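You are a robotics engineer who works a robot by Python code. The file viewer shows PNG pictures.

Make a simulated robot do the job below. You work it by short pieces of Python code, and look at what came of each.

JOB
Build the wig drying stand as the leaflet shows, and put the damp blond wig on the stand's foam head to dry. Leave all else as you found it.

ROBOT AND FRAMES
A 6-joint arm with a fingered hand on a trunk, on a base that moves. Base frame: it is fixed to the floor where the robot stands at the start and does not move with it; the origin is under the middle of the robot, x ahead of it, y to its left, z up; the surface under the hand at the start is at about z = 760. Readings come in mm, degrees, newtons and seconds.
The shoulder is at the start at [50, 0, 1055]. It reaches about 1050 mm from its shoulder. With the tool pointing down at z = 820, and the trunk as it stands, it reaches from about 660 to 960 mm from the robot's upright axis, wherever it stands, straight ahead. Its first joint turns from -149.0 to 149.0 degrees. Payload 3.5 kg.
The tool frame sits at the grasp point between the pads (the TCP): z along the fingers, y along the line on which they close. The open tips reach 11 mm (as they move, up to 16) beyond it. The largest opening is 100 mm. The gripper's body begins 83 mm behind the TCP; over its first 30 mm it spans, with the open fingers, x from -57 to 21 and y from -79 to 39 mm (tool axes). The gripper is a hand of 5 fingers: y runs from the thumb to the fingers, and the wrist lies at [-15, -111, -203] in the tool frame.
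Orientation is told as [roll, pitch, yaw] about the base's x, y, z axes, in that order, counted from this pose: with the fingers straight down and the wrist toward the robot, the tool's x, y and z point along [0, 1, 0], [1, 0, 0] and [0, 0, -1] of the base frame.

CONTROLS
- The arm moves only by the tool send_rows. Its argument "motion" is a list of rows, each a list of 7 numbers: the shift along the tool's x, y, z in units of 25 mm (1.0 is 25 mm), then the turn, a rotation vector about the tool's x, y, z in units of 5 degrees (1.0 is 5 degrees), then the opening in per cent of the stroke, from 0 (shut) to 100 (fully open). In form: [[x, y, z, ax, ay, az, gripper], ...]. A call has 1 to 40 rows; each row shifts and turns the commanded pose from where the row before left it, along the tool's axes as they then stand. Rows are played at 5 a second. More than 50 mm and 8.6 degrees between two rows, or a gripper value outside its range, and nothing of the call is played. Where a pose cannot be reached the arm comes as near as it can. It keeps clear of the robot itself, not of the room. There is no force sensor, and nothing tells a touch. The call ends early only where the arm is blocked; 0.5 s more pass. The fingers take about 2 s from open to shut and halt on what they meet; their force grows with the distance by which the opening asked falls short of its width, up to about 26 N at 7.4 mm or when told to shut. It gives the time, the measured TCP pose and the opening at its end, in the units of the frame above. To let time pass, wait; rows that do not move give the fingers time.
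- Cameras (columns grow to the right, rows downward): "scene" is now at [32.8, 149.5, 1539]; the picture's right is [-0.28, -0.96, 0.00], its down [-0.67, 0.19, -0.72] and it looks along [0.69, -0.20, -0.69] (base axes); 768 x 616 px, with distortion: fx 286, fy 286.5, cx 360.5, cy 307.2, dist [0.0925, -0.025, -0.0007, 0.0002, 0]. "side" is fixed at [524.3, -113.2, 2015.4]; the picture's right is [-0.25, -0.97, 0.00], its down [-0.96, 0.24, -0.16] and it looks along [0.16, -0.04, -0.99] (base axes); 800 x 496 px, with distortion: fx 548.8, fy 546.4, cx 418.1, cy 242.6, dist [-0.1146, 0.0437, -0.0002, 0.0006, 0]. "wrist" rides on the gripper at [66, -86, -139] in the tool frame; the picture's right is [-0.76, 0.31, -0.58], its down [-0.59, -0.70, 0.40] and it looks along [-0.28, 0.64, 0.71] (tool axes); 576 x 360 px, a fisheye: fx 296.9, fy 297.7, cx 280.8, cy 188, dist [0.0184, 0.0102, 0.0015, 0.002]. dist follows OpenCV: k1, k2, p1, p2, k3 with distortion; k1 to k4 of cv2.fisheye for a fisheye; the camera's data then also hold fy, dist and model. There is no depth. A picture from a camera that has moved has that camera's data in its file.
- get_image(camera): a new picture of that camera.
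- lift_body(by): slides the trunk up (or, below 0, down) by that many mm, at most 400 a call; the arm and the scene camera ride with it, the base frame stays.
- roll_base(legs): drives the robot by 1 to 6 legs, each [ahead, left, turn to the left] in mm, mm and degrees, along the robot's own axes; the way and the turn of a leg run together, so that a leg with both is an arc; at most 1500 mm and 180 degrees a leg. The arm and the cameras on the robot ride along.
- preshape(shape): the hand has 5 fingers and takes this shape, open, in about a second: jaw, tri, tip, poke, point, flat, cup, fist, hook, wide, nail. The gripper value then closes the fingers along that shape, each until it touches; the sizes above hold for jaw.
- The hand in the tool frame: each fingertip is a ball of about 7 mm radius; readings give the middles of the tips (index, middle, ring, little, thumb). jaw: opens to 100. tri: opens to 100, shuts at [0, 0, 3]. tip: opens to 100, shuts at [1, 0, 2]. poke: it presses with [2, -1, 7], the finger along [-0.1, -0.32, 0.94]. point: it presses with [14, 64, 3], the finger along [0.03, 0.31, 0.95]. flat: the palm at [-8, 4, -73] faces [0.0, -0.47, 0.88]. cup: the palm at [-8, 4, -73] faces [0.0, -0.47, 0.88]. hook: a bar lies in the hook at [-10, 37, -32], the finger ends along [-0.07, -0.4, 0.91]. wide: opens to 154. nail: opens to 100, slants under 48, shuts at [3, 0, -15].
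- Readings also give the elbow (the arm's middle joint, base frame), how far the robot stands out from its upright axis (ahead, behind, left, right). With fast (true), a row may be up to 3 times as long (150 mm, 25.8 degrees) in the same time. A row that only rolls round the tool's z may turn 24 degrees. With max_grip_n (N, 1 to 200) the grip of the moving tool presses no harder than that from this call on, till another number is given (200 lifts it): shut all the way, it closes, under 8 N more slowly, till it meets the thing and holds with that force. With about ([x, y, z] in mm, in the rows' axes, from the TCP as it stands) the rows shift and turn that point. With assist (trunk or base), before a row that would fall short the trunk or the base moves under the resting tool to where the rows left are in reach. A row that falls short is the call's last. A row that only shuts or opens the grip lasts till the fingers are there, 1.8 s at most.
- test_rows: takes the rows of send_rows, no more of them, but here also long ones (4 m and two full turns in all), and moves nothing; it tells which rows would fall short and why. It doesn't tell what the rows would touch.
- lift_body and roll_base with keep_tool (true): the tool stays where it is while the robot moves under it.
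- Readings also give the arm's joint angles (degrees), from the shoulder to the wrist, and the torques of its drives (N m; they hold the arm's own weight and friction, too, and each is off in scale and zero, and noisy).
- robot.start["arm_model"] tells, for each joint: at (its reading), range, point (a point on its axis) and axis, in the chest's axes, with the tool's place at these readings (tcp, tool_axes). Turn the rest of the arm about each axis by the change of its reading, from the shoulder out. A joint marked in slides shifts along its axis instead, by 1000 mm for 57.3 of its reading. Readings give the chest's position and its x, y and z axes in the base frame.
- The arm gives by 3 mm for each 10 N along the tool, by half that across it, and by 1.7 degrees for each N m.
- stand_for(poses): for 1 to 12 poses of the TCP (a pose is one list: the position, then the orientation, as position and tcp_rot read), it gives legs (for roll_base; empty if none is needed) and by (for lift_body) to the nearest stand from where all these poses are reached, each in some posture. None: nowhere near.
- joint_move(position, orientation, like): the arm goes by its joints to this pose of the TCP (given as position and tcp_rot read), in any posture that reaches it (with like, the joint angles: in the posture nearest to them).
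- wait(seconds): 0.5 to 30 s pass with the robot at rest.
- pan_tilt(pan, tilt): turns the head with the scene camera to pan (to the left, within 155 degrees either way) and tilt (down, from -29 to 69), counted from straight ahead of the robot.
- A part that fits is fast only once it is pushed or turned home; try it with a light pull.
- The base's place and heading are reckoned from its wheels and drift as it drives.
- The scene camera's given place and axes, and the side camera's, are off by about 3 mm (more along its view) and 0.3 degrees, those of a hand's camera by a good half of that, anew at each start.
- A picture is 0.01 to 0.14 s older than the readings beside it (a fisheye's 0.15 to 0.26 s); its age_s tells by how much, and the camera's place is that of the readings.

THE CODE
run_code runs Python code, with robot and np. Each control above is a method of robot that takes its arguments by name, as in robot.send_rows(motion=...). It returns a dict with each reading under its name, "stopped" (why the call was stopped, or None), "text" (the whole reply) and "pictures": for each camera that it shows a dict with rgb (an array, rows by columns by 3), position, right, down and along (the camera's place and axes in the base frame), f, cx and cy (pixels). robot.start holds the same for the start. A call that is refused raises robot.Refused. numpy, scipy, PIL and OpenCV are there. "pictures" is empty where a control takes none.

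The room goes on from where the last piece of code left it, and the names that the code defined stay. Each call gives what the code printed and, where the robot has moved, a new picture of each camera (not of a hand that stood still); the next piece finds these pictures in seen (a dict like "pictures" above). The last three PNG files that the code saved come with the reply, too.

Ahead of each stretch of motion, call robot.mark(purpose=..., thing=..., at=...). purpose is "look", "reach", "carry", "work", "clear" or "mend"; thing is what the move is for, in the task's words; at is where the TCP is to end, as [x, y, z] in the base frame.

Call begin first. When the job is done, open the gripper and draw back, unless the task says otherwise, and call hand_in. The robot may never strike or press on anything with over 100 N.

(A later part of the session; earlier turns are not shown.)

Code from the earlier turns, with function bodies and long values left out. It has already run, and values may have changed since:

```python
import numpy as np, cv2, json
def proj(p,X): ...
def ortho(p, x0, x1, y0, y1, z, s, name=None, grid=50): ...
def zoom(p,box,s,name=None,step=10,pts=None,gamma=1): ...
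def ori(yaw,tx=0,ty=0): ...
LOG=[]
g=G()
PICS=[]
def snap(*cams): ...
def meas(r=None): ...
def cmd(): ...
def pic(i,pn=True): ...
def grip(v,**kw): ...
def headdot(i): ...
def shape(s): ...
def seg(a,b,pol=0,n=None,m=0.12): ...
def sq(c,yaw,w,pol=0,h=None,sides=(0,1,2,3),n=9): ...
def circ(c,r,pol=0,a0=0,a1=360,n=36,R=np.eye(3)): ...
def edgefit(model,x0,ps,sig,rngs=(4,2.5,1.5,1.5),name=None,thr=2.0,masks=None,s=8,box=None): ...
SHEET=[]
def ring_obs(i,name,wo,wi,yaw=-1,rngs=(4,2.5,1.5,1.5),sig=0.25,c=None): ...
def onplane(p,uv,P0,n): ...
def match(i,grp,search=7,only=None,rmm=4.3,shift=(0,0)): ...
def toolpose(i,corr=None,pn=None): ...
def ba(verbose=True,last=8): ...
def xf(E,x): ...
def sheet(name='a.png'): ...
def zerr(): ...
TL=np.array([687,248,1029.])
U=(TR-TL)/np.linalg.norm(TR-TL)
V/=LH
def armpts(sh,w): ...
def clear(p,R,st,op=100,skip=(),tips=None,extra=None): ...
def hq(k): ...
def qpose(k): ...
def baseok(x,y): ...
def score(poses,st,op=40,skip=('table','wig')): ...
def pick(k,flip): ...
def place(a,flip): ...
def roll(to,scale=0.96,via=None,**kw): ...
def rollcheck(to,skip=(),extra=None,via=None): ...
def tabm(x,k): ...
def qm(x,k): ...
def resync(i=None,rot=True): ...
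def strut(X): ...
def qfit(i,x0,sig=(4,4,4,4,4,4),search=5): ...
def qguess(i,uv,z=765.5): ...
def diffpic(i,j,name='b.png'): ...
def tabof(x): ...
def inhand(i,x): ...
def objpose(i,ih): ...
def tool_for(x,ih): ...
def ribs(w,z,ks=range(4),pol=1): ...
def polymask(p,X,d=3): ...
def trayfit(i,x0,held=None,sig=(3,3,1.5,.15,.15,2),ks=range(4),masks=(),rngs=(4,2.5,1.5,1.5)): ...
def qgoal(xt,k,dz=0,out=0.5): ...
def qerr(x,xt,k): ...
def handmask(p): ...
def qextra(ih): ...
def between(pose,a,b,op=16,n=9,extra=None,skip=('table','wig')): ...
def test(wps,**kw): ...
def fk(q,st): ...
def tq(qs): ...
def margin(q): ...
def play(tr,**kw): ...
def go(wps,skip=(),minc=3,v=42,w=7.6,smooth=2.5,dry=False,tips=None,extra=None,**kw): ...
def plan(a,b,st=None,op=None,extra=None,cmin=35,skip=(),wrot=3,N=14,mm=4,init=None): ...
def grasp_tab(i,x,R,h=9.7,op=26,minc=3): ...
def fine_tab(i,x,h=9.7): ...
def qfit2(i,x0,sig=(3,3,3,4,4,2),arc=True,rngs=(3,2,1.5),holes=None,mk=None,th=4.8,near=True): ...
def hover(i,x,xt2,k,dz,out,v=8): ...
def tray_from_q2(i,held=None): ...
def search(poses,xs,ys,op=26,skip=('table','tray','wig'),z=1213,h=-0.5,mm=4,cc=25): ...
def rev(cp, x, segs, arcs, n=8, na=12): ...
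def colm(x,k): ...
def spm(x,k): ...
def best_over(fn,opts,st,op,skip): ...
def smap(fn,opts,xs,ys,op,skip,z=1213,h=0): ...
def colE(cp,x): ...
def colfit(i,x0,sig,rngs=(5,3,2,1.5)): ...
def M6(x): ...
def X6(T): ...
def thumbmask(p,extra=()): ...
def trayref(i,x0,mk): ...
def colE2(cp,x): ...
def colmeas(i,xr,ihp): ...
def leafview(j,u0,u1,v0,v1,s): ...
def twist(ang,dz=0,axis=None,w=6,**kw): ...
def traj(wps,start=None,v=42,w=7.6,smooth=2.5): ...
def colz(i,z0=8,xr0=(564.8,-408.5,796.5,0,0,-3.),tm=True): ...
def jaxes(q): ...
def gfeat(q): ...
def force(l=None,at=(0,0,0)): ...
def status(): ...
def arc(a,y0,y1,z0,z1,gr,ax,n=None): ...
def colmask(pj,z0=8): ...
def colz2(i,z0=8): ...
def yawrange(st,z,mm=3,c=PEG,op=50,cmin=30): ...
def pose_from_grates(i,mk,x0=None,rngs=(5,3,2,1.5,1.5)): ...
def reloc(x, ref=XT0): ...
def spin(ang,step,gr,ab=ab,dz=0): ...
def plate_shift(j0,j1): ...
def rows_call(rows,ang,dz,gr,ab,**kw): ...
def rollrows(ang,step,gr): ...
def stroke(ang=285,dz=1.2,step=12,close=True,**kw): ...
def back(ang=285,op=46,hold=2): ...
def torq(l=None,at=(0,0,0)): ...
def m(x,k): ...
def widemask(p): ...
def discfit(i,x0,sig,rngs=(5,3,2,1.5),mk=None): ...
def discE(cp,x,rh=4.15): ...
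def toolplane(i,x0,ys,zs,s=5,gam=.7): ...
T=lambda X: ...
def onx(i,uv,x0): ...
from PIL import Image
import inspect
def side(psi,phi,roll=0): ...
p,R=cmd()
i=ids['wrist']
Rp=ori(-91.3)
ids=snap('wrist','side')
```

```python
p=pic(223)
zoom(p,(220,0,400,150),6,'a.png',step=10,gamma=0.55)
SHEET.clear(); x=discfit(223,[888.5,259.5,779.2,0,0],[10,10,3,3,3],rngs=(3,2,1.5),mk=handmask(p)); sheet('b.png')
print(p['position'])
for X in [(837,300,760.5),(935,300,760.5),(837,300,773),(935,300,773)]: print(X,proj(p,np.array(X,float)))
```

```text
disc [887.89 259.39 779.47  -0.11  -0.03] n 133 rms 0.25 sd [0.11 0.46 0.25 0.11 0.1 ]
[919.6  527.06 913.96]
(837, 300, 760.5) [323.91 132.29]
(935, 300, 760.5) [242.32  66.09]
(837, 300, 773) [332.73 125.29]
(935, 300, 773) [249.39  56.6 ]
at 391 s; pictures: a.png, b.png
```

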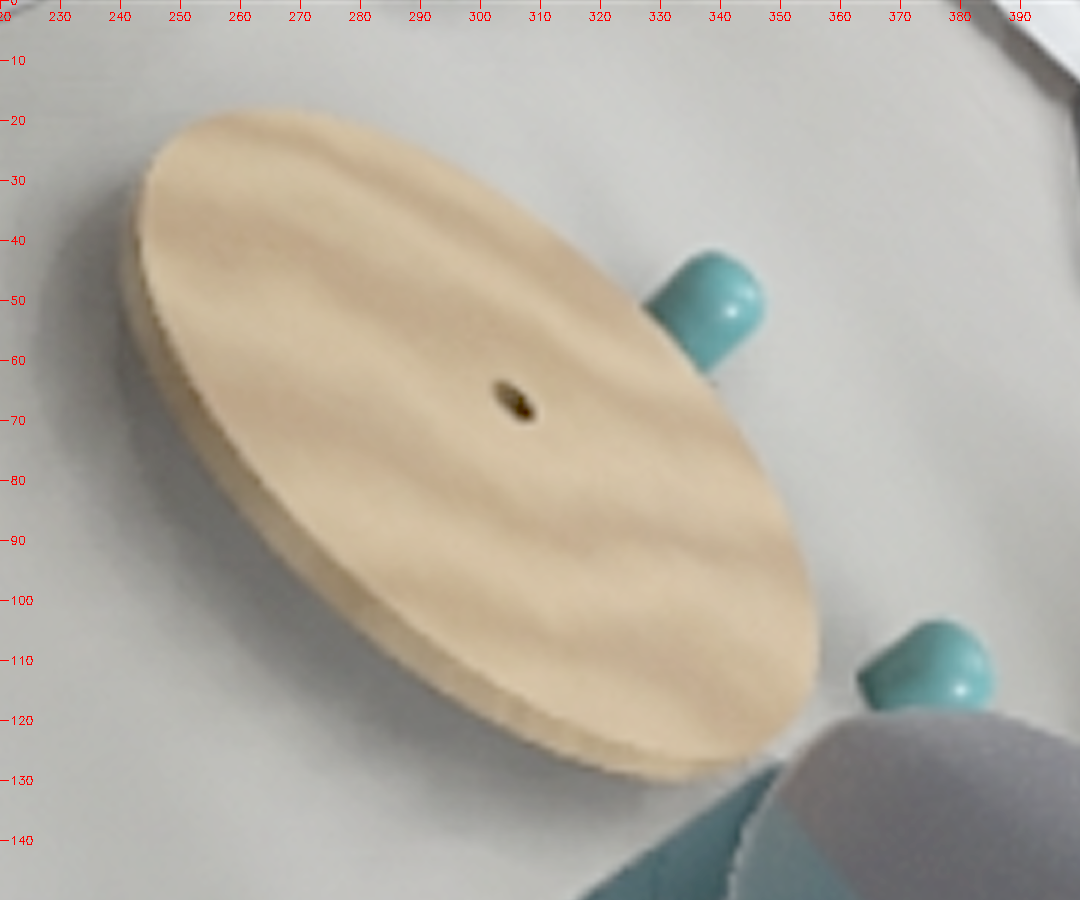

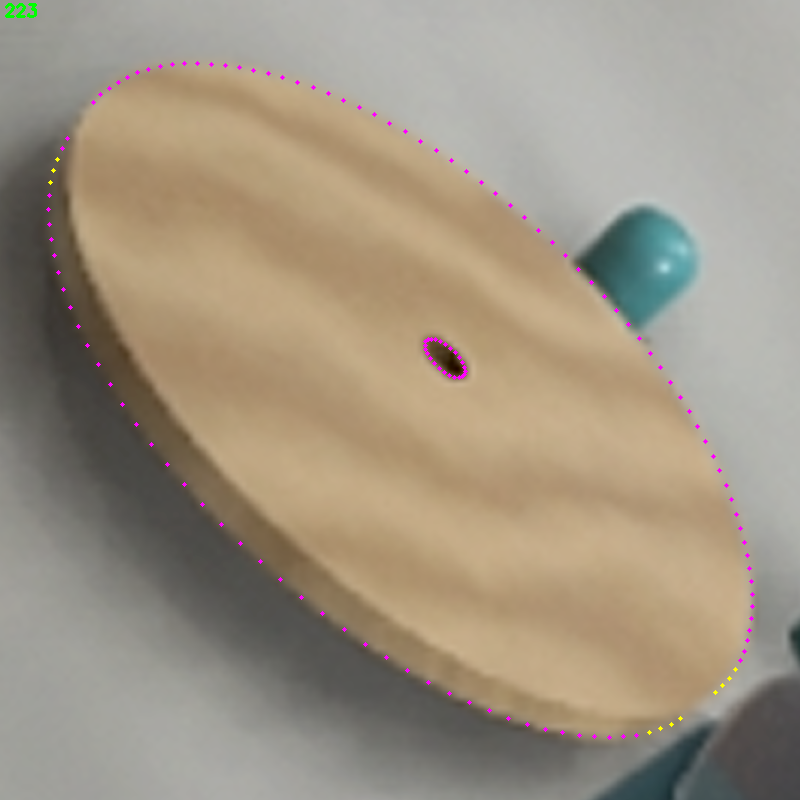

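```python
ims=[]
for k in range(180,223):
    q=PICS[k]
    if q['cam']=='wrist':
        p=pic(k); u=proj(p,np.array([885,251,775.])); print(k,p['position'].round(0),u.round(0),q['stand'])
```

```text
180 [ 489. -486.  994.] [401.  75.] 5
181 [ 593. -513.  993.] [503. 333.] 5
182 [ 491. -487.  993.] [399.  75.] 5
183 [ 516. -505. 1036.] [435. 158.] 6
186 [ 525. -511.  991.] [454. 162.] 6
187 [ 654. -473.  990.] [483. 546.] 6
189 [ 524. -511.  987.] [456. 161.] 6
191 [ 523. -510.  983.] [455. 160.] 6
193 [ 522. -508.  983.] [456. 157.] 6
195 [ 486. -482.  983.] [396.  67.] 6
199 [ 461. -388.  980.] [169. -93.] 6
201 [ 458. -385.  980.] [173. -92.] 6
202 [ 523. -508.  981.] [457. 158.] 6
205 [ 474. -471.  981.] [369.  36.] 6
206 [ 880.  357. 1205.] [155. 290.] 7
209 [888. 361. 949.] [248. 260.] 7
210 [889. 357. 906.] [283. 247.] 7
211 [884. 365. 911.] [284. 239.] 7
212 [885. 364. 907.] [288. 239.] 7
213 [884. 365. 907.] [289. 237.] 7
214 [884. 366. 922.] [275. 245.] 7
215 [884. 366. 922.] [275. 245.] 7
218 [884. 366. 922.] [275. 245.] 7
221 [919. 435. 939.] [264. 130.] 7
at 391 s; pictures: none, as the robot has not moved
```

```python
def gam(a,gm): return (255*(a/255.)**gm).astype(np.uint8)
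rows=[]
for k in (209,210,211,212,213,214):
    im=PICS[k]['rgb'][100:360,100:440]; im=cv2.resize(gam(im,0.6),None,fx=1.6,fy=1.6,interpolation=cv2.INTER_CUBIC); cv2.putText(im,str(k),(5,20),0,0.7,(255,0,0),2); rows.append(im)
Image.fromarray(np.vstack([np.hstack(rows[:3]),np.hstack(rows[3:])])).save('a.png')
print([ (k,PICS[k]['cam']) for k in range(0,30)])
print(TL,U,V)
```

```text
[(0, 'scene'), (1, 'wrist'), (2, 'side'), (3, 'wrist'), (4, 'side'), (5, 'scene'), (6, 'wrist'), (7, 'wrist'), (8, 'side'), (9, 'scene'), (10, 'wrist'), (11, 'wrist'), (12, 'side'), (13, 'scene'), (14, 'wrist'), (15, 'side'), (16, 'wrist'), (17, 'wrist'), (18, 'side'), (19, 'scene'), (20, 'wrist'), (21, 'side'), (22, 'wrist'), (23, 'side'), (24, 'wrist'), (25, 'side'), (26, 'scene'), (27, 'wrist'), (28, 'side'), (29, 'wrist')]
[ 687.  248. 1029.] [-0.22 -0.97 -0.  ] [-0.48  0.11 -0.87]
at 391 s; pictures: a.png
```

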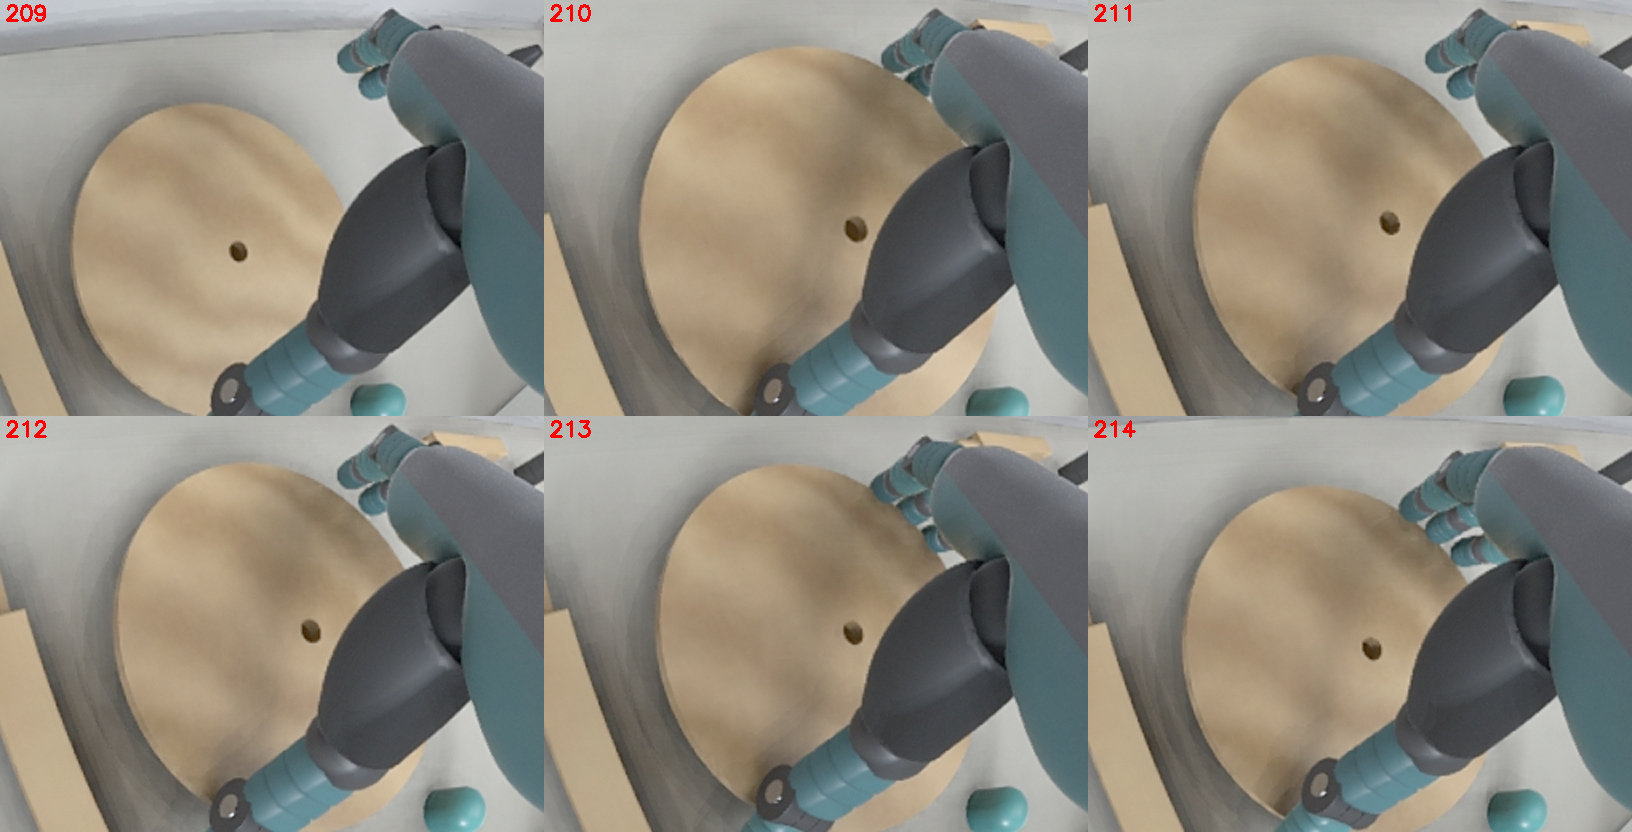

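```python
c=np.array([885,251,770.]); L=[]
for k in range(0,225):
    q=PICS[k]
    if q['cam']=='side': continue
    p=pic(k); v=c-p['position']; d=np.linalg.norm(v)
    if v@p['along']<0.3*d: continue
    u=proj(p,c); H,W=p['rgb'].shape[:2]
    if 10<u[0]<W-10 and 10<u[1]<H-10:
        el=np.degrees(np.arcsin(-v[2]/d))
        if el<32 and q['cam']=='wrist': L.append((k,q['cam'],round(d),round(el),u.round(0),p['position'].round(0)))
for l in L: print(l)
```

```text
(100, 'wrist', 541, 25, array([432., 263.]), array([ 830., -235., 1001.]))
(103, 'wrist', 518, 19, array([463., 253.]), array([ 833., -237.,  936.]))
(105, 'wrist', 577, 16, array([481., 260.]), array([ 827., -299.,  934.]))
(106, 'wrist', 578, 16, array([481., 260.]), array([ 826., -301.,  933.]))
(108, 'wrist', 599, 14, array([493., 262.]), array([ 825., -326.,  918.]))
(109, 'wrist', 599, 14, array([493., 262.]), array([ 824., -326.,  919.]))
(110, 'wrist', 876, 13, array([504., 281.]), array([ 628., -565.,  960.]))
(112, 'wrist', 876, 12, array([509., 284.]), array([ 632., -569.,  945.]))
(113, 'wrist', 876, 12, array([509., 284.]), array([ 631., -569.,  945.]))
(116, 'wrist', 867, 11, array([533., 277.]), array([ 650., -565.,  942.]))
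(117, 'wrist', 867, 11, array([531., 268.]), array([ 643., -566.,  934.]))
(118, 'wrist', 830, 18, array([465., 232.]), array([ 662., -508., 1020.]))
(123, 'wrist', 333, 28, array([293.,  96.]), array([802., -31., 926.]))
(124, 'wrist', 333, 28, array([293.,  96.]), array([802., -31., 926.]))
(127, 'wrist', 335, 27, array([295.,  92.]), array([801., -34., 924.]))
(128, 'wrist', 335, 27, array([295.,  92.]), array([801., -35., 924.]))
(129, 'wrist', 636, 24, array([199.,  49.]), array([ 657., -285., 1025.]))
(131, 'wrist', 632, 24, array([199.,  48.]), array([ 663., -284., 1024.]))
(134, 'wrist', 689, 21, array([219.,  35.]), array([ 614., -332., 1018.]))
(140, 'wrist', 518, 23, array([413., 199.]), array([433., 405., 970.]))
(142, 'wrist', 498, 17, array([438., 182.]), array([434., 403., 915.]))
(143, 'wrist', 498, 17, array([440., 183.]), array([434., 404., 914.]))
(144, 'wrist', 501, 17, array([441., 183.]), array([432., 408., 915.]))
(145, 'wrist', 504, 17, array([441., 185.]), array([429., 411., 916.]))
(146, 'wrist', 503, 17, array([441., 184.]), array([430., 410., 914.]))
(147, 'wrist', 523, 22, array([417., 198.]), array([427., 411., 965.]))
(156, 'wrist', 315, 28, array([398., 216.]), array([875., 529., 918.]))
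(157, 'wrist', 315, 28, array([399., 216.]), array([875., 529., 917.]))
(168, 'wrist', 878, 16, array([445., 165.]), array([ 523., -510., 1016.]))
(171, 'wrist', 872, 15, array([449., 162.]), array([ 525., -509., 1002.]))
(172, 'wrist', 869, 15, array([452., 160.]), array([ 524., -508.,  993.]))
(173, 'wrist', 869, 15, array([451., 160.]), array([ 524., -508.,  992.]))
(174, 'wrist', 866, 15, array([399.,  77.]), array([ 490., -487.,  994.]))
(175, 'wrist', 866, 15, array([399.,  77.]), array([ 490., -487.,  994.]))
(178, 'wrist', 866, 15, array([399.,  77.]), array([ 490., -486.,  994.]))
(179, 'wrist', 865, 15, array([398.,  76.]), array([ 491., -487.,  992.]))
(180, 'wrist', 866, 15, array([400.,  76.]), array([ 489., -486.,  994.]))
(181, 'wrist', 847, 15, array([501., 333.]), array([ 593., -513.,  993.]))
(182, 'wrist', 866, 15, array([397.,  76.]), array([ 491., -487.,  993.]))
(183, 'wrist', 882, 18, array([434., 159.]), array([ 516., -505., 1036.]))
(186, 'wrist', 871, 15, array([452., 163.]), array([ 525., -511.,  991.]))
(189, 'wrist', 871, 14, array([454., 162.]), array([ 524., -511.,  987.]))
(191, 'wrist', 869, 14, array([454., 160.]), array([ 523., -510.,  983.]))
(193, 'wrist', 867, 14, array([454., 158.]), array([ 522., -508.,  983.]))
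(195, 'wrist', 861, 14, array([395.,  68.]), array([ 486., -482.,  983.]))
(202, 'wrist', 867, 14, array([455., 159.]), array([ 523., -508.,  981.]))
(205, 'wrist', 857, 14, array([368.,  37.]), array([ 474., -471.,  981.]))
(223, 'wrist', 313, 27, array([304.,  71.]), array([920., 527., 914.]))
at 391 s; pictures: none, as the robot has not moved
```

```python
def vup(k,c,half,s,gm=0.7):
    # re-project picture k as an upright pinhole view centred on c ; half in mm, s px/mm
    p=pic(k); v=c-p['position']; v/=np.linalg.norm(v); r=np.cross(v,[0,0,1]); r/=np.linalg.norm(r); dn=np.cross(v,r)
    a=np.arange(-half[0],half[0],1/s); b=np.arange(-half[1],half[1],1/s); A,B=np.meshgrid(a,b)
    uv=proj(p,c+A.reshape(-1,1)*r+B.reshape(-1,1)*dn).reshape(A.shape+(2,)).astype(np.float32)
    im=gam(cv2.remap(p['rgb'],uv[...,0],uv[...,1],cv2.INTER_CUBIC),gm).copy(); cv2.putText(im,str(k),(5,20),0,0.7,(255,0,0),2); return im
ks=[103,106,108,109,142,143,144,146,123,156,223,140]
ims=[vup(k,c,(100,50),2.6) for k in ks]
Image.fromarray(np.vstack([np.hstack(ims[i:i+3]) for i in range(0,12,3)])).save('a.png')
```

```text
at 391 s; pictures: a.png
```

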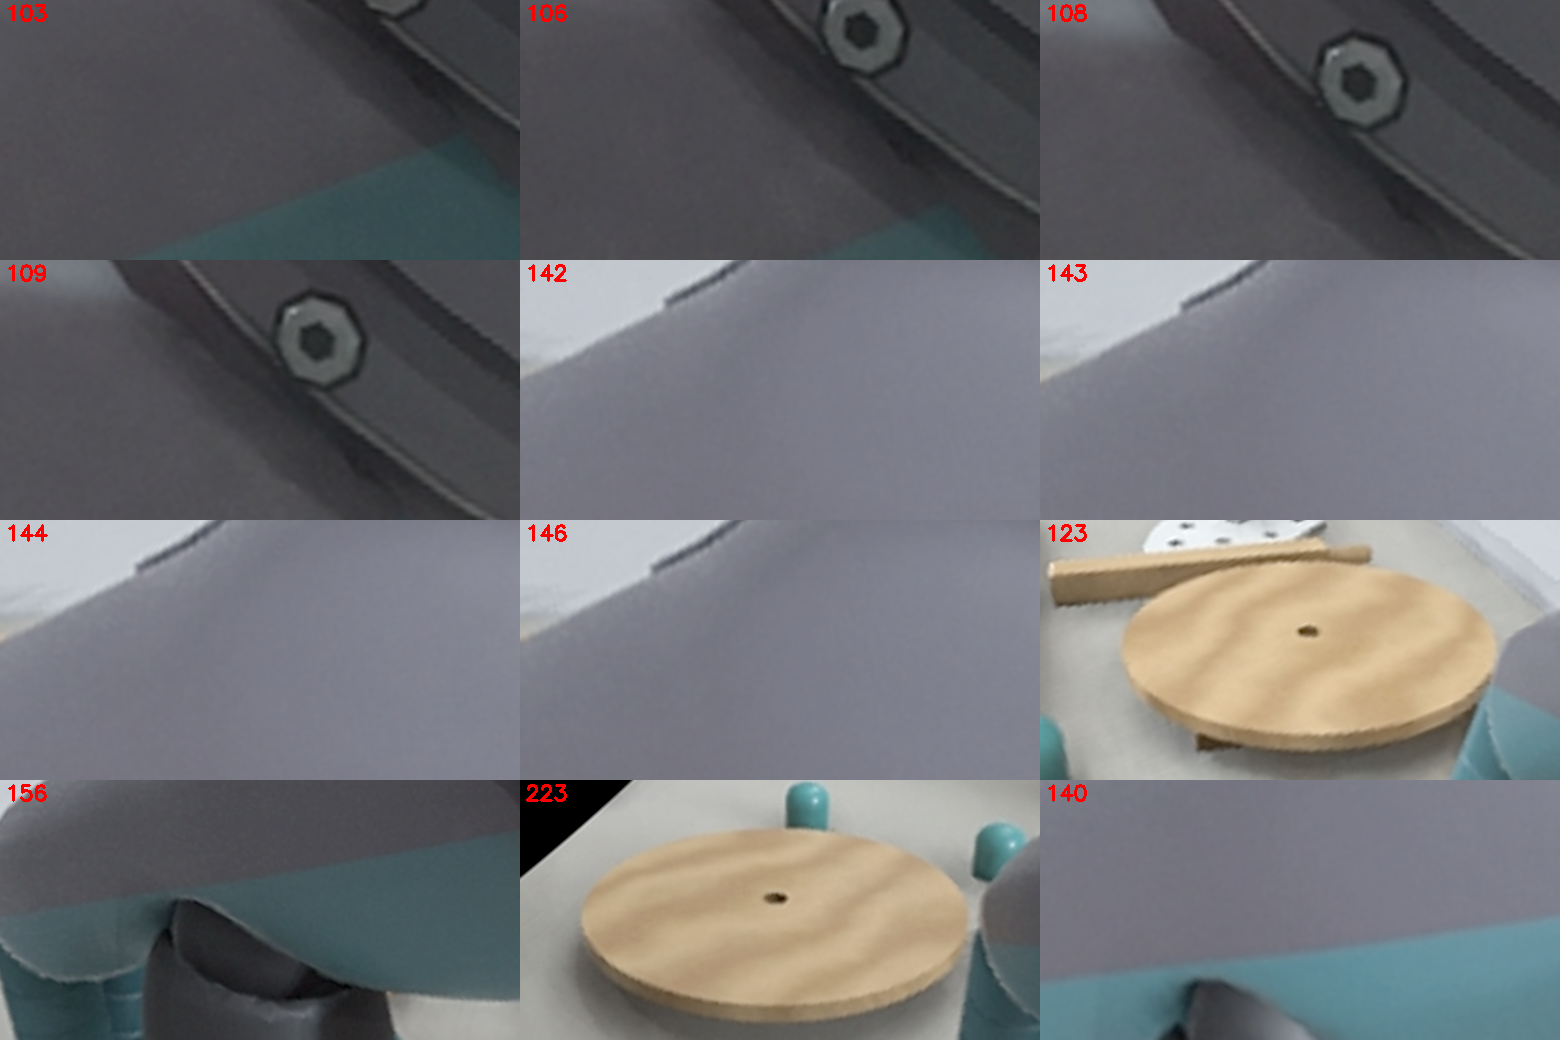

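```python
ks=[123,128,129,131,134,174,195,205,223]
ims=[vup(k,c,(100,50),2.6) for k in ks]
Image.fromarray(np.vstack([np.hstack(ims[i:i+3]) for i in range(0,9,3)])).save('a.png')
A=ortho(pic(123),800,980,160,340,760.5,4,None,grid=20); B=ortho(pic(223),800,980,160,340,760.5,4,None,grid=20)
Image.fromarray(gam(np.hstack([A,B]),0.7)).save('b.png')
```

```text
at 391 s; pictures: a.png, b.png
```

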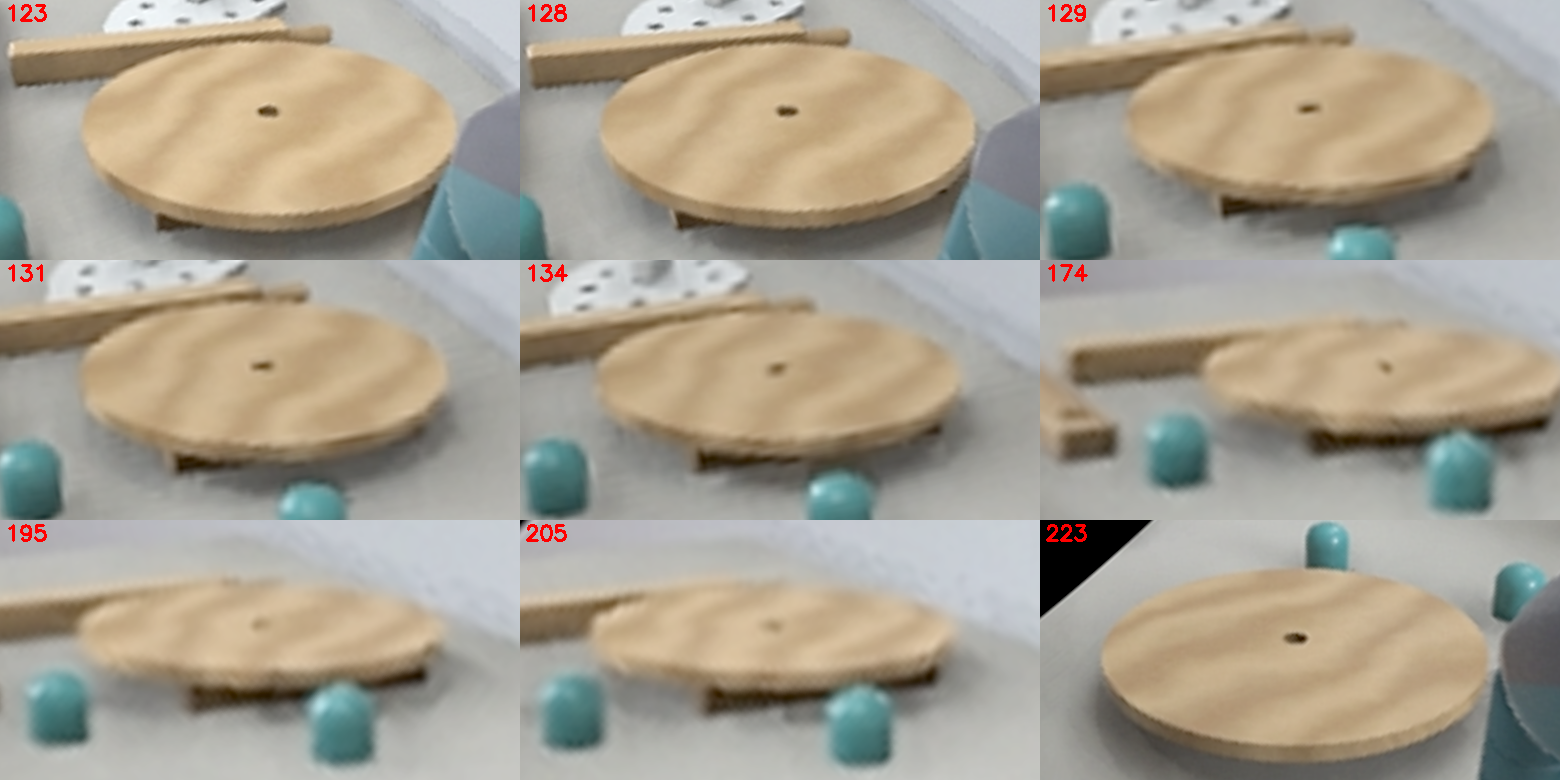

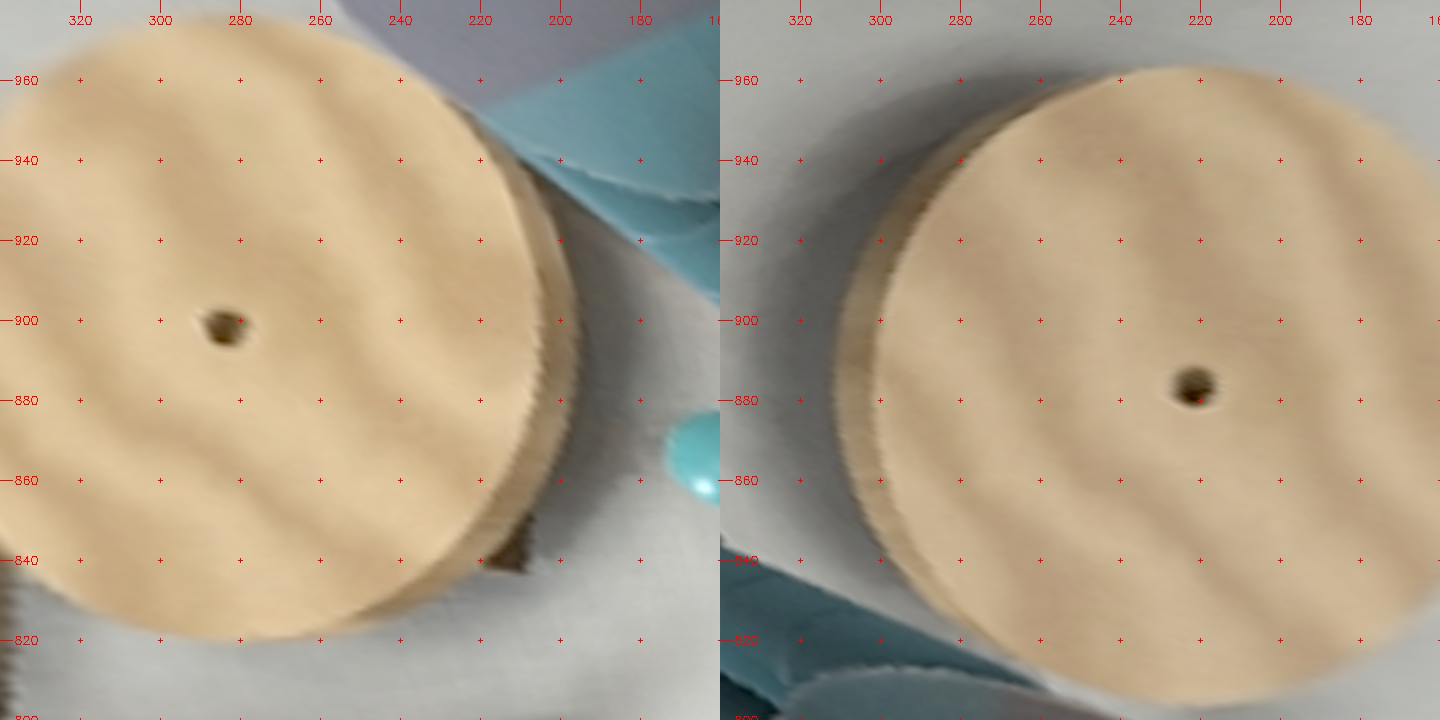

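```python
Dc=np.array([888.2,259.4]); Dt=np.array([942.,283]); ud=(Dt-Dc)/np.linalg.norm(Dt-Dc); ang=np.degrees(np.arctan2(ud[1],ud[0])); print(ang)
Rpush=ori(ang-96.2,0,-8)
def push_pose(c,tips,zc=781.8,Reff=76.5):
    a=Rpush@np.array(tips[0]); b=Rpush@np.array(tips[4]); m=(a+b)/2; d=(a-b)[:2]; n=np.array([-d[1],d[0]])/np.linalg.norm(d); n*=np.sign(n@ud)
    h=np.sqrt(Reff**2-(d@d)/4); return np.r_[np.array(c)-n*h-m[:2],zc-min(a[2],b[2])],n,a,b
tips=[(8.5,37,3),(-8.5,37,4.5),0,0,(0.5,-37,3)]
P0,n,a,b=push_pose(Dc-ud*7,tips); print(P0,n,a,b)
robot.mark(purpose='reach',thing='wooden disc',at=list(P0))
p,R=cmd()
go([(p+[0,0,30],R,34,15),(P0+[4,30,28],Rpush,60),(P0+[0,0,14],Rpush,60,20)],skip=('table',),max_grip_n=200)
ids=snap('wrist'); i=ids['wrist']; print(g.last['fingertips'])
SHEET.clear(); x=discfit(i,[888.2,259.4,779.3,0,0],[10,10,3,3,3],rngs=(3,2,1.5),mk=handmask(pic(i))); sheet('b.png')
```

```text
23.685221552655097
[816.69 228.62 785.95] [0.92 0.4 ] [ 18.75 -32.89  -4.15] [-11.04  35.31  -3.04]
rows 12 margin 5.2 jump 6 qmin [-18.  73.   0.  13. -40. -88.  84.] qmax [ -2.  75.   0.  18. -35. -73. 115.] {'leaflet': 42}
t 394.0 at [817.2 227.6 797.9] err [ 0.6 -1.  -2.1] rerr [0.1  0.03 0.15] w 61.8 F [-0.4  0.1  0.2] t6 0.05
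pics {'wrist': 225}
[[9.5, 36.9, 3.9], [-7.4, 37.4, 3.7], [-24.1, -16.8, -41.4], [-33.0, -15.6, -49.4], [-0.1, -37.8, 2.0]]
disc [888.03 257.58 778.57   0.05  -0.49] n 144 rms 0.25 sd [0.06 0.04 0.09 0.12 0.11]
at 394 s; pictures: scene, wrist, side, b.png
```

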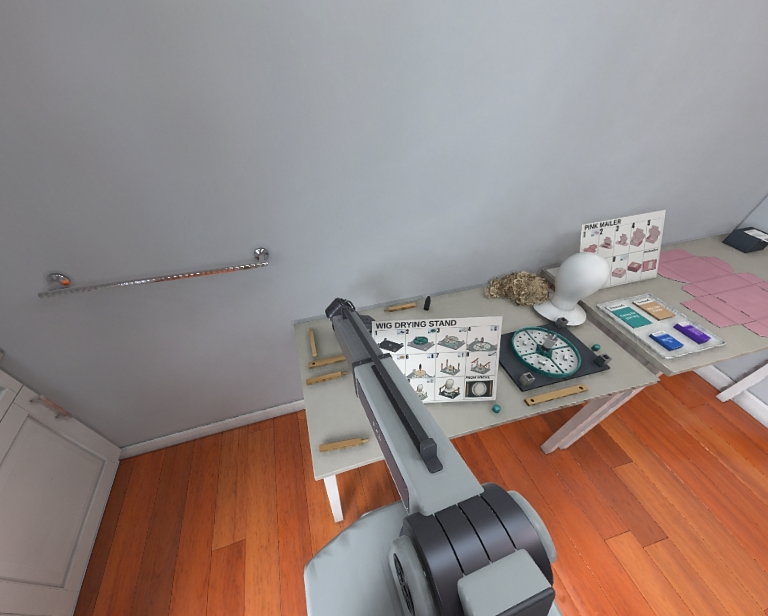

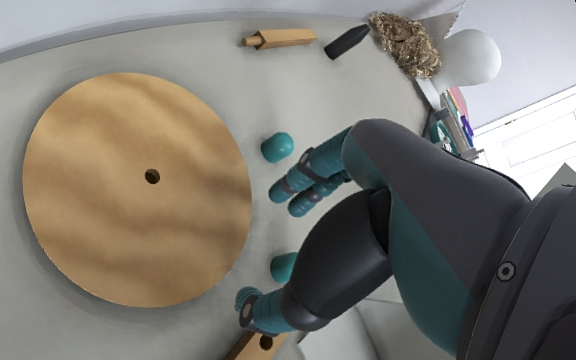

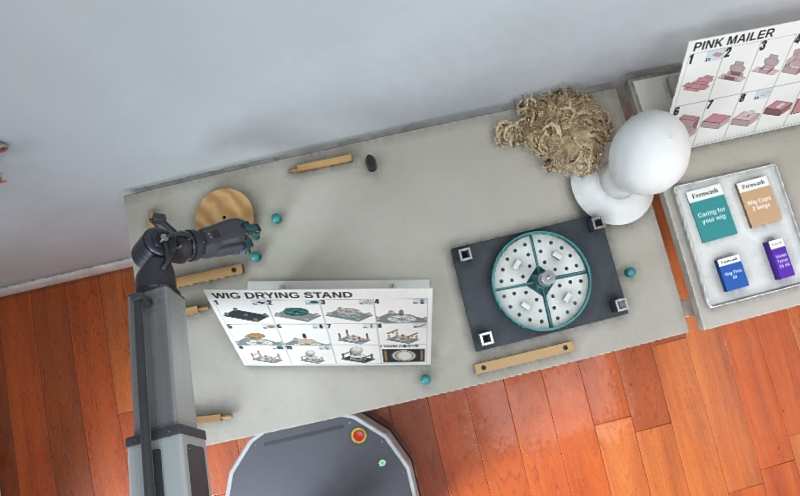

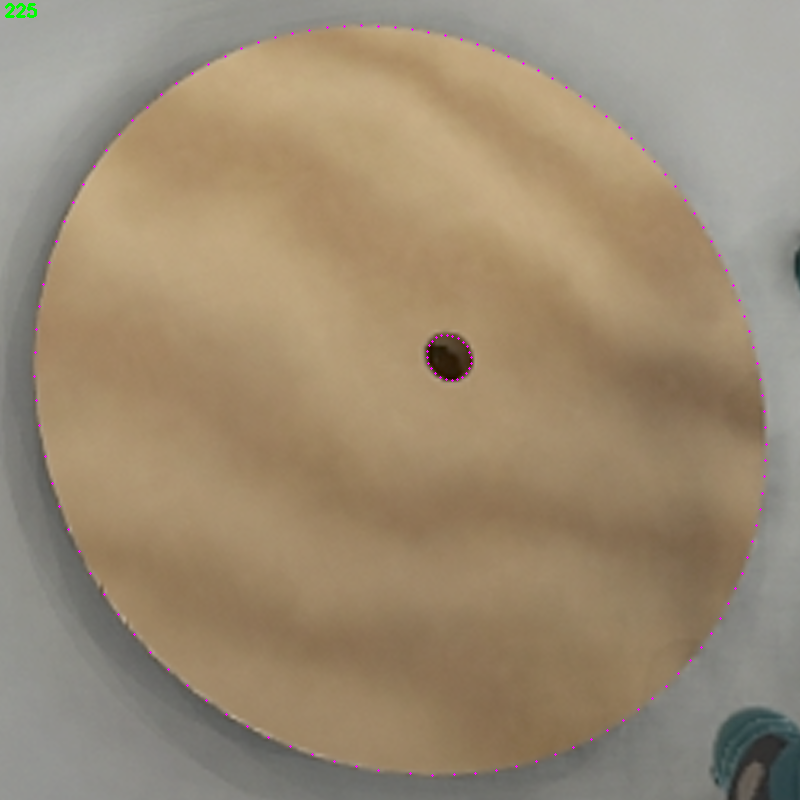

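```python
resync()
Dc=np.array([888.0,257.6]); Dt=np.array([941.5,282]); ud=(Dt-Dc)/np.linalg.norm(Dt-Dc); ang=np.degrees(np.arctan2(ud[1],ud[0]))
Rpush=ori(ang-97.2,-2.4,-8); tips=g.last['fingertips']
P0,n,a,b=push_pose(Dc-ud*6,tips,780.9); P1=push_pose(Dc+ud*30,tips,780.9)[0]; print(P0,P1,n,ud,a,b)
go([(P0,Rpush,60,8)],skip=('table',),smooth=1.5)
robot.mark(purpose='work',thing='wooden disc, slide it to the edge of its block',at=list(P1))
go([(P1,Rpush,60,6)],skip=('table',),smooth=1.5)
ids=snap('wrist'); i=ids['wrist']; print(g.last['fingertips'])
SHEET.clear(); x=discfit(i,[*(Dc+ud*30),778.8,0,0],[10,10,3,3,3],rngs=(6,3,2,1.5),mk=handmask(pic(i))); sheet('b.png')
ortho(pic(i),800,1030,160,380,772.8,4,'a.png',grid=20)
```

```text
[817.93 226.09 784.53] [850.68 241.03 784.53] [0.91 0.41] [0.91 0.41] [ 19.5  -32.77  -3.63] [-11.58  35.86  -3.55]
rows 5 margin 31.5 jump 1 qmin [ -3.  71.   0.  13. -42. -73.  84.] qmax [ -2.  73.   0.  14. -40. -73.  86.] {'leaflet': 42}
t 395.4 at [816.5 226.7 785.8] err [-1.4  0.6  1.3] rerr [-0.32 -0.31 -0.07] w 61.8 F [-0.1 -0.2 -0.3] t6 -0.01
rows 9 margin 20.9 jump 0 qmin [ -4.  71.   0.  14. -42. -74.  86.] qmax [ -3.  72.   0.  15. -42. -73.  86.] {'leaflet': 45}
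t 397.7 at [849.8 241.6 785.9] err [-0.9  0.6  1.4] rerr [-0.35 -0.21  0.13] w 60.3 F [-3.7 -1.   1.5] t6 0.17
pics {'wrist': 226}
[[8.3, 37.4, 3.7], [-7.4, 37.4, 3.7], [-24.1, -16.8, -41.4], [-33.0, -15.6, -49.4], [-3.5, -37.5, 2.5]]
disc [911.32 268.13 779.71   0.07  -0.33] n 135 rms 0.31 sd [0.05 0.03 0.08 0.1  0.1 ]
at 398 s; pictures: scene, wrist, side, b.png, a.png
```

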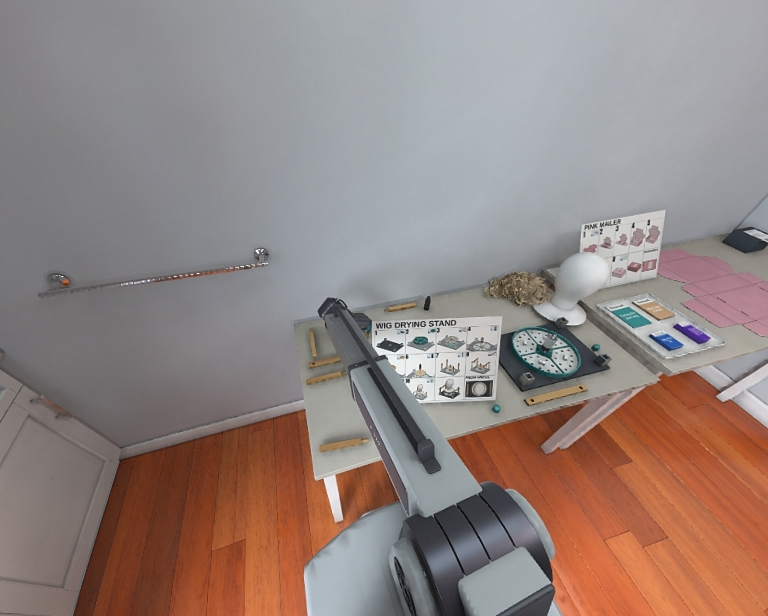

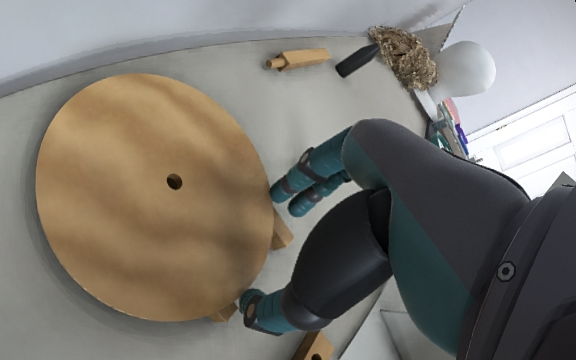

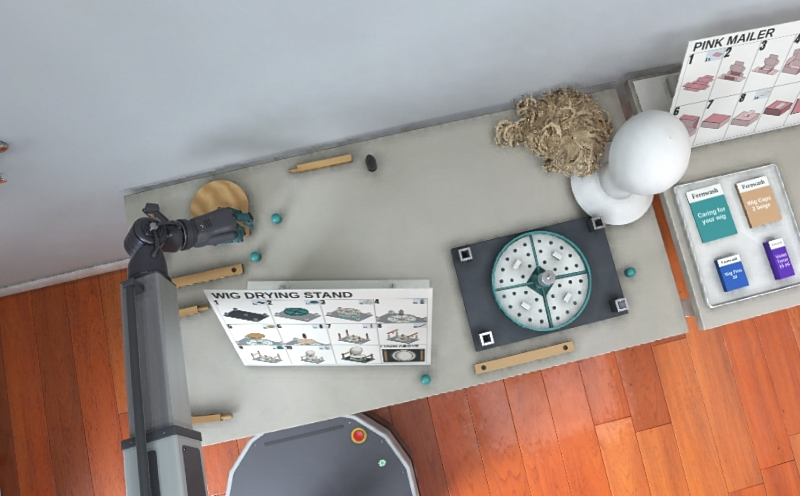

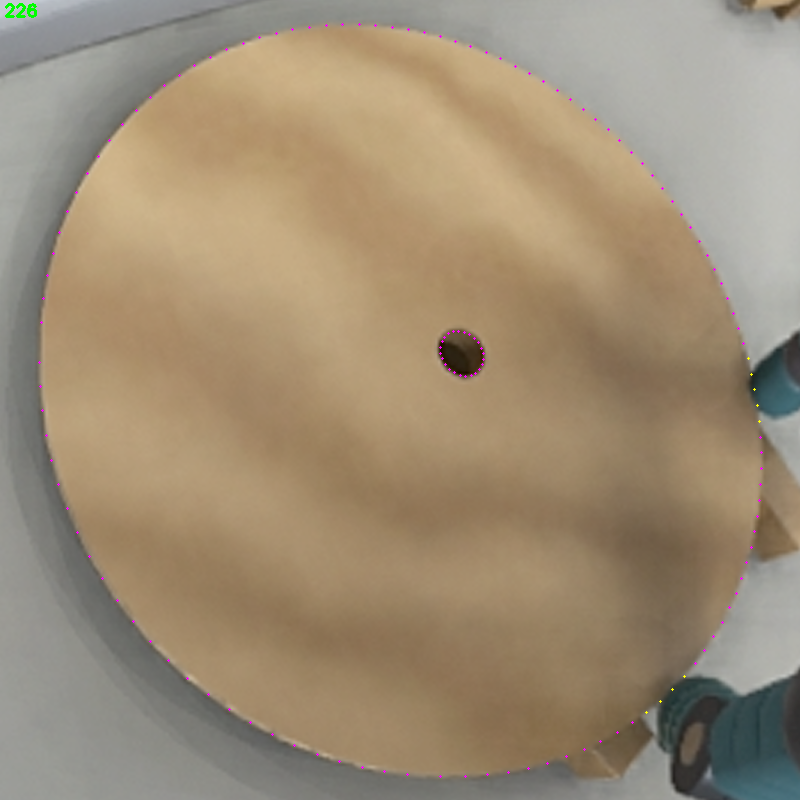

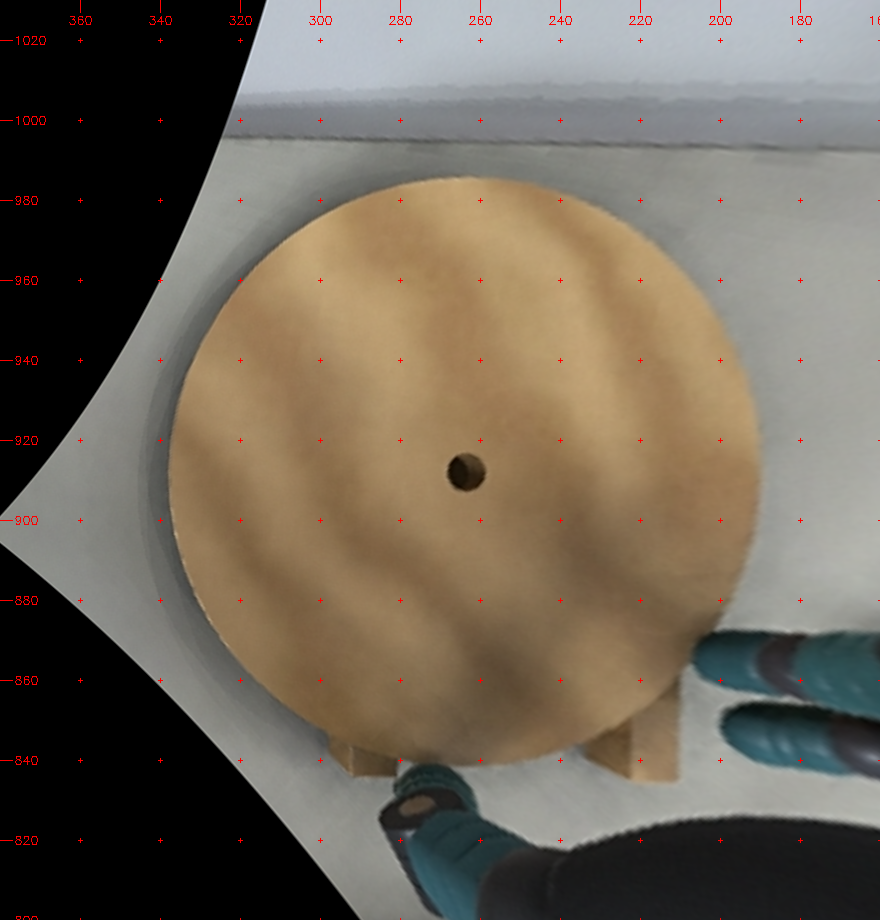

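```python
p=pic(226); T,R=meas(); tp=np.array(g.last['fingertips'])
W=T+tp@R.T; print(W.round(1))
pts=[proj(p,w) for w in W[[0,1,4]]]+[proj(p,np.array(X)) for X in [(836,281,773.7),(836,293,773.7),(836,293,761.5),(836,281,761.5)]]
im=zoom(p,(190,260,300,345),10,None,10,gamma=0.7).copy()
for u in pts: cv2.circle(im,tuple(np.round((u-[190,260]+.5)*10).astype(int)),4,(255,0,0),-1)
Image.fromarray(im).save('a.png')
zoom(p,(150,160,200,205),16,'b.png',10,gamma=0.5)
print(force(), [ (l['joint torques']) for l in LOG[-3:]])
```

```text
[[868.4 208.  782.9]
 [853.5 203.5 785.1]
 [826.7 254.2 829.3]
 [819.6 251.2 838.5]
 [834.9 276.1 782.1]]
(array([-3.7, -1. ,  1.5]), array([-0.96,  0.56,  0.18,  0.87,  0.17])) [[-0.76, 18.91, 2.26, -8.95, -0.68, -0.1, -0.02], [-0.61, 19.25, 2.34, -9.08, -0.65, -0.15, -0.08], [-1.52, 20.52, 2.24, -6.12, -0.49, 0.68, 0.1]]
at 398 s; pictures: a.png, b.png
```

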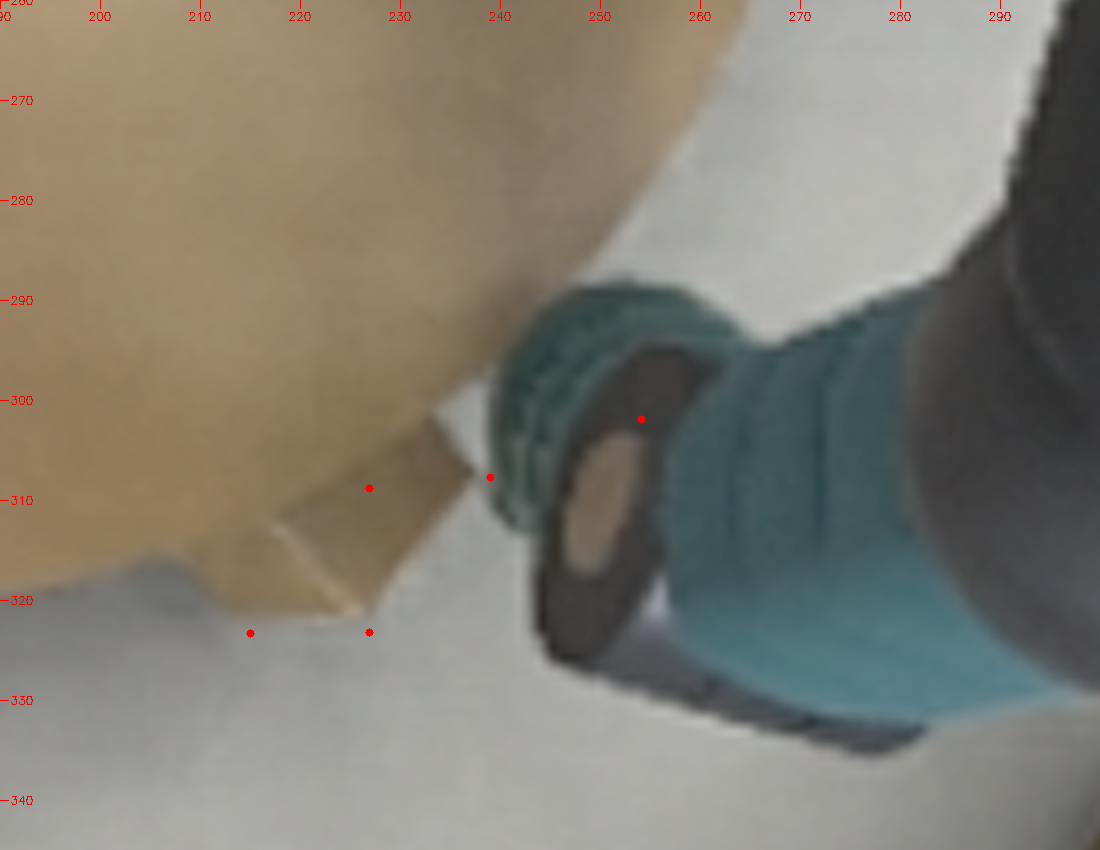

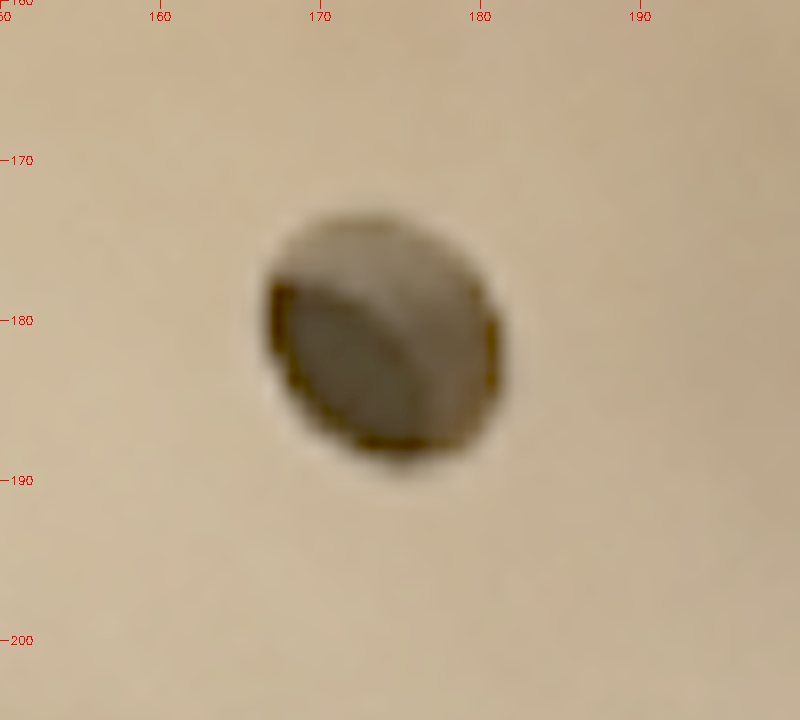

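```python
p,R=cmd()
go([(p+np.r_[ud*10,0.3],R,60,4)],skip=('table',),smooth=1)
ids=snap('wrist'); i=ids['wrist']; print(g.last['fingertips'])
SHEET.clear(); x=discfit(i,[*(np.array([911.3,268.1])+ud*10),779.7,0,0],[10,10,3,3,3],rngs=(10,6,3,2,1.5),mk=handmask(pic(i)))
ortho(pic(i),800,1030,160,380,773.5,4,'a.png',grid=20)
```

```text
rows 5 margin 17.9 jump 0 qmin [ -4.  72.   0.  16. -42. -74.  86.] qmax [ -4.  72.   0.  16. -42. -74.  86.] {'leaflet': 56}
t 399.2 at [858.9 244.3 787.2] err [-0.9 -0.9  2.4] rerr [-0.32 -0.31 -0.07] w 62.8 F [-1.2 -4.3  2.5] t6 0.1
pics {'wrist': 227}
[[8.3, 37.4, 3.7], [-7.4, 37.4, 3.7], [-24.1, -16.8, -41.4], [-33.0, -15.6, -49.4], [2.0, -35.1, 2.6]]
disc [925.7  269.29 779.97   0.1   -0.35] n 137 rms 0.27 sd [0.05 0.03 0.09 0.11 0.1 ]
at 399 s; pictures: scene, wrist, side, a.png
```

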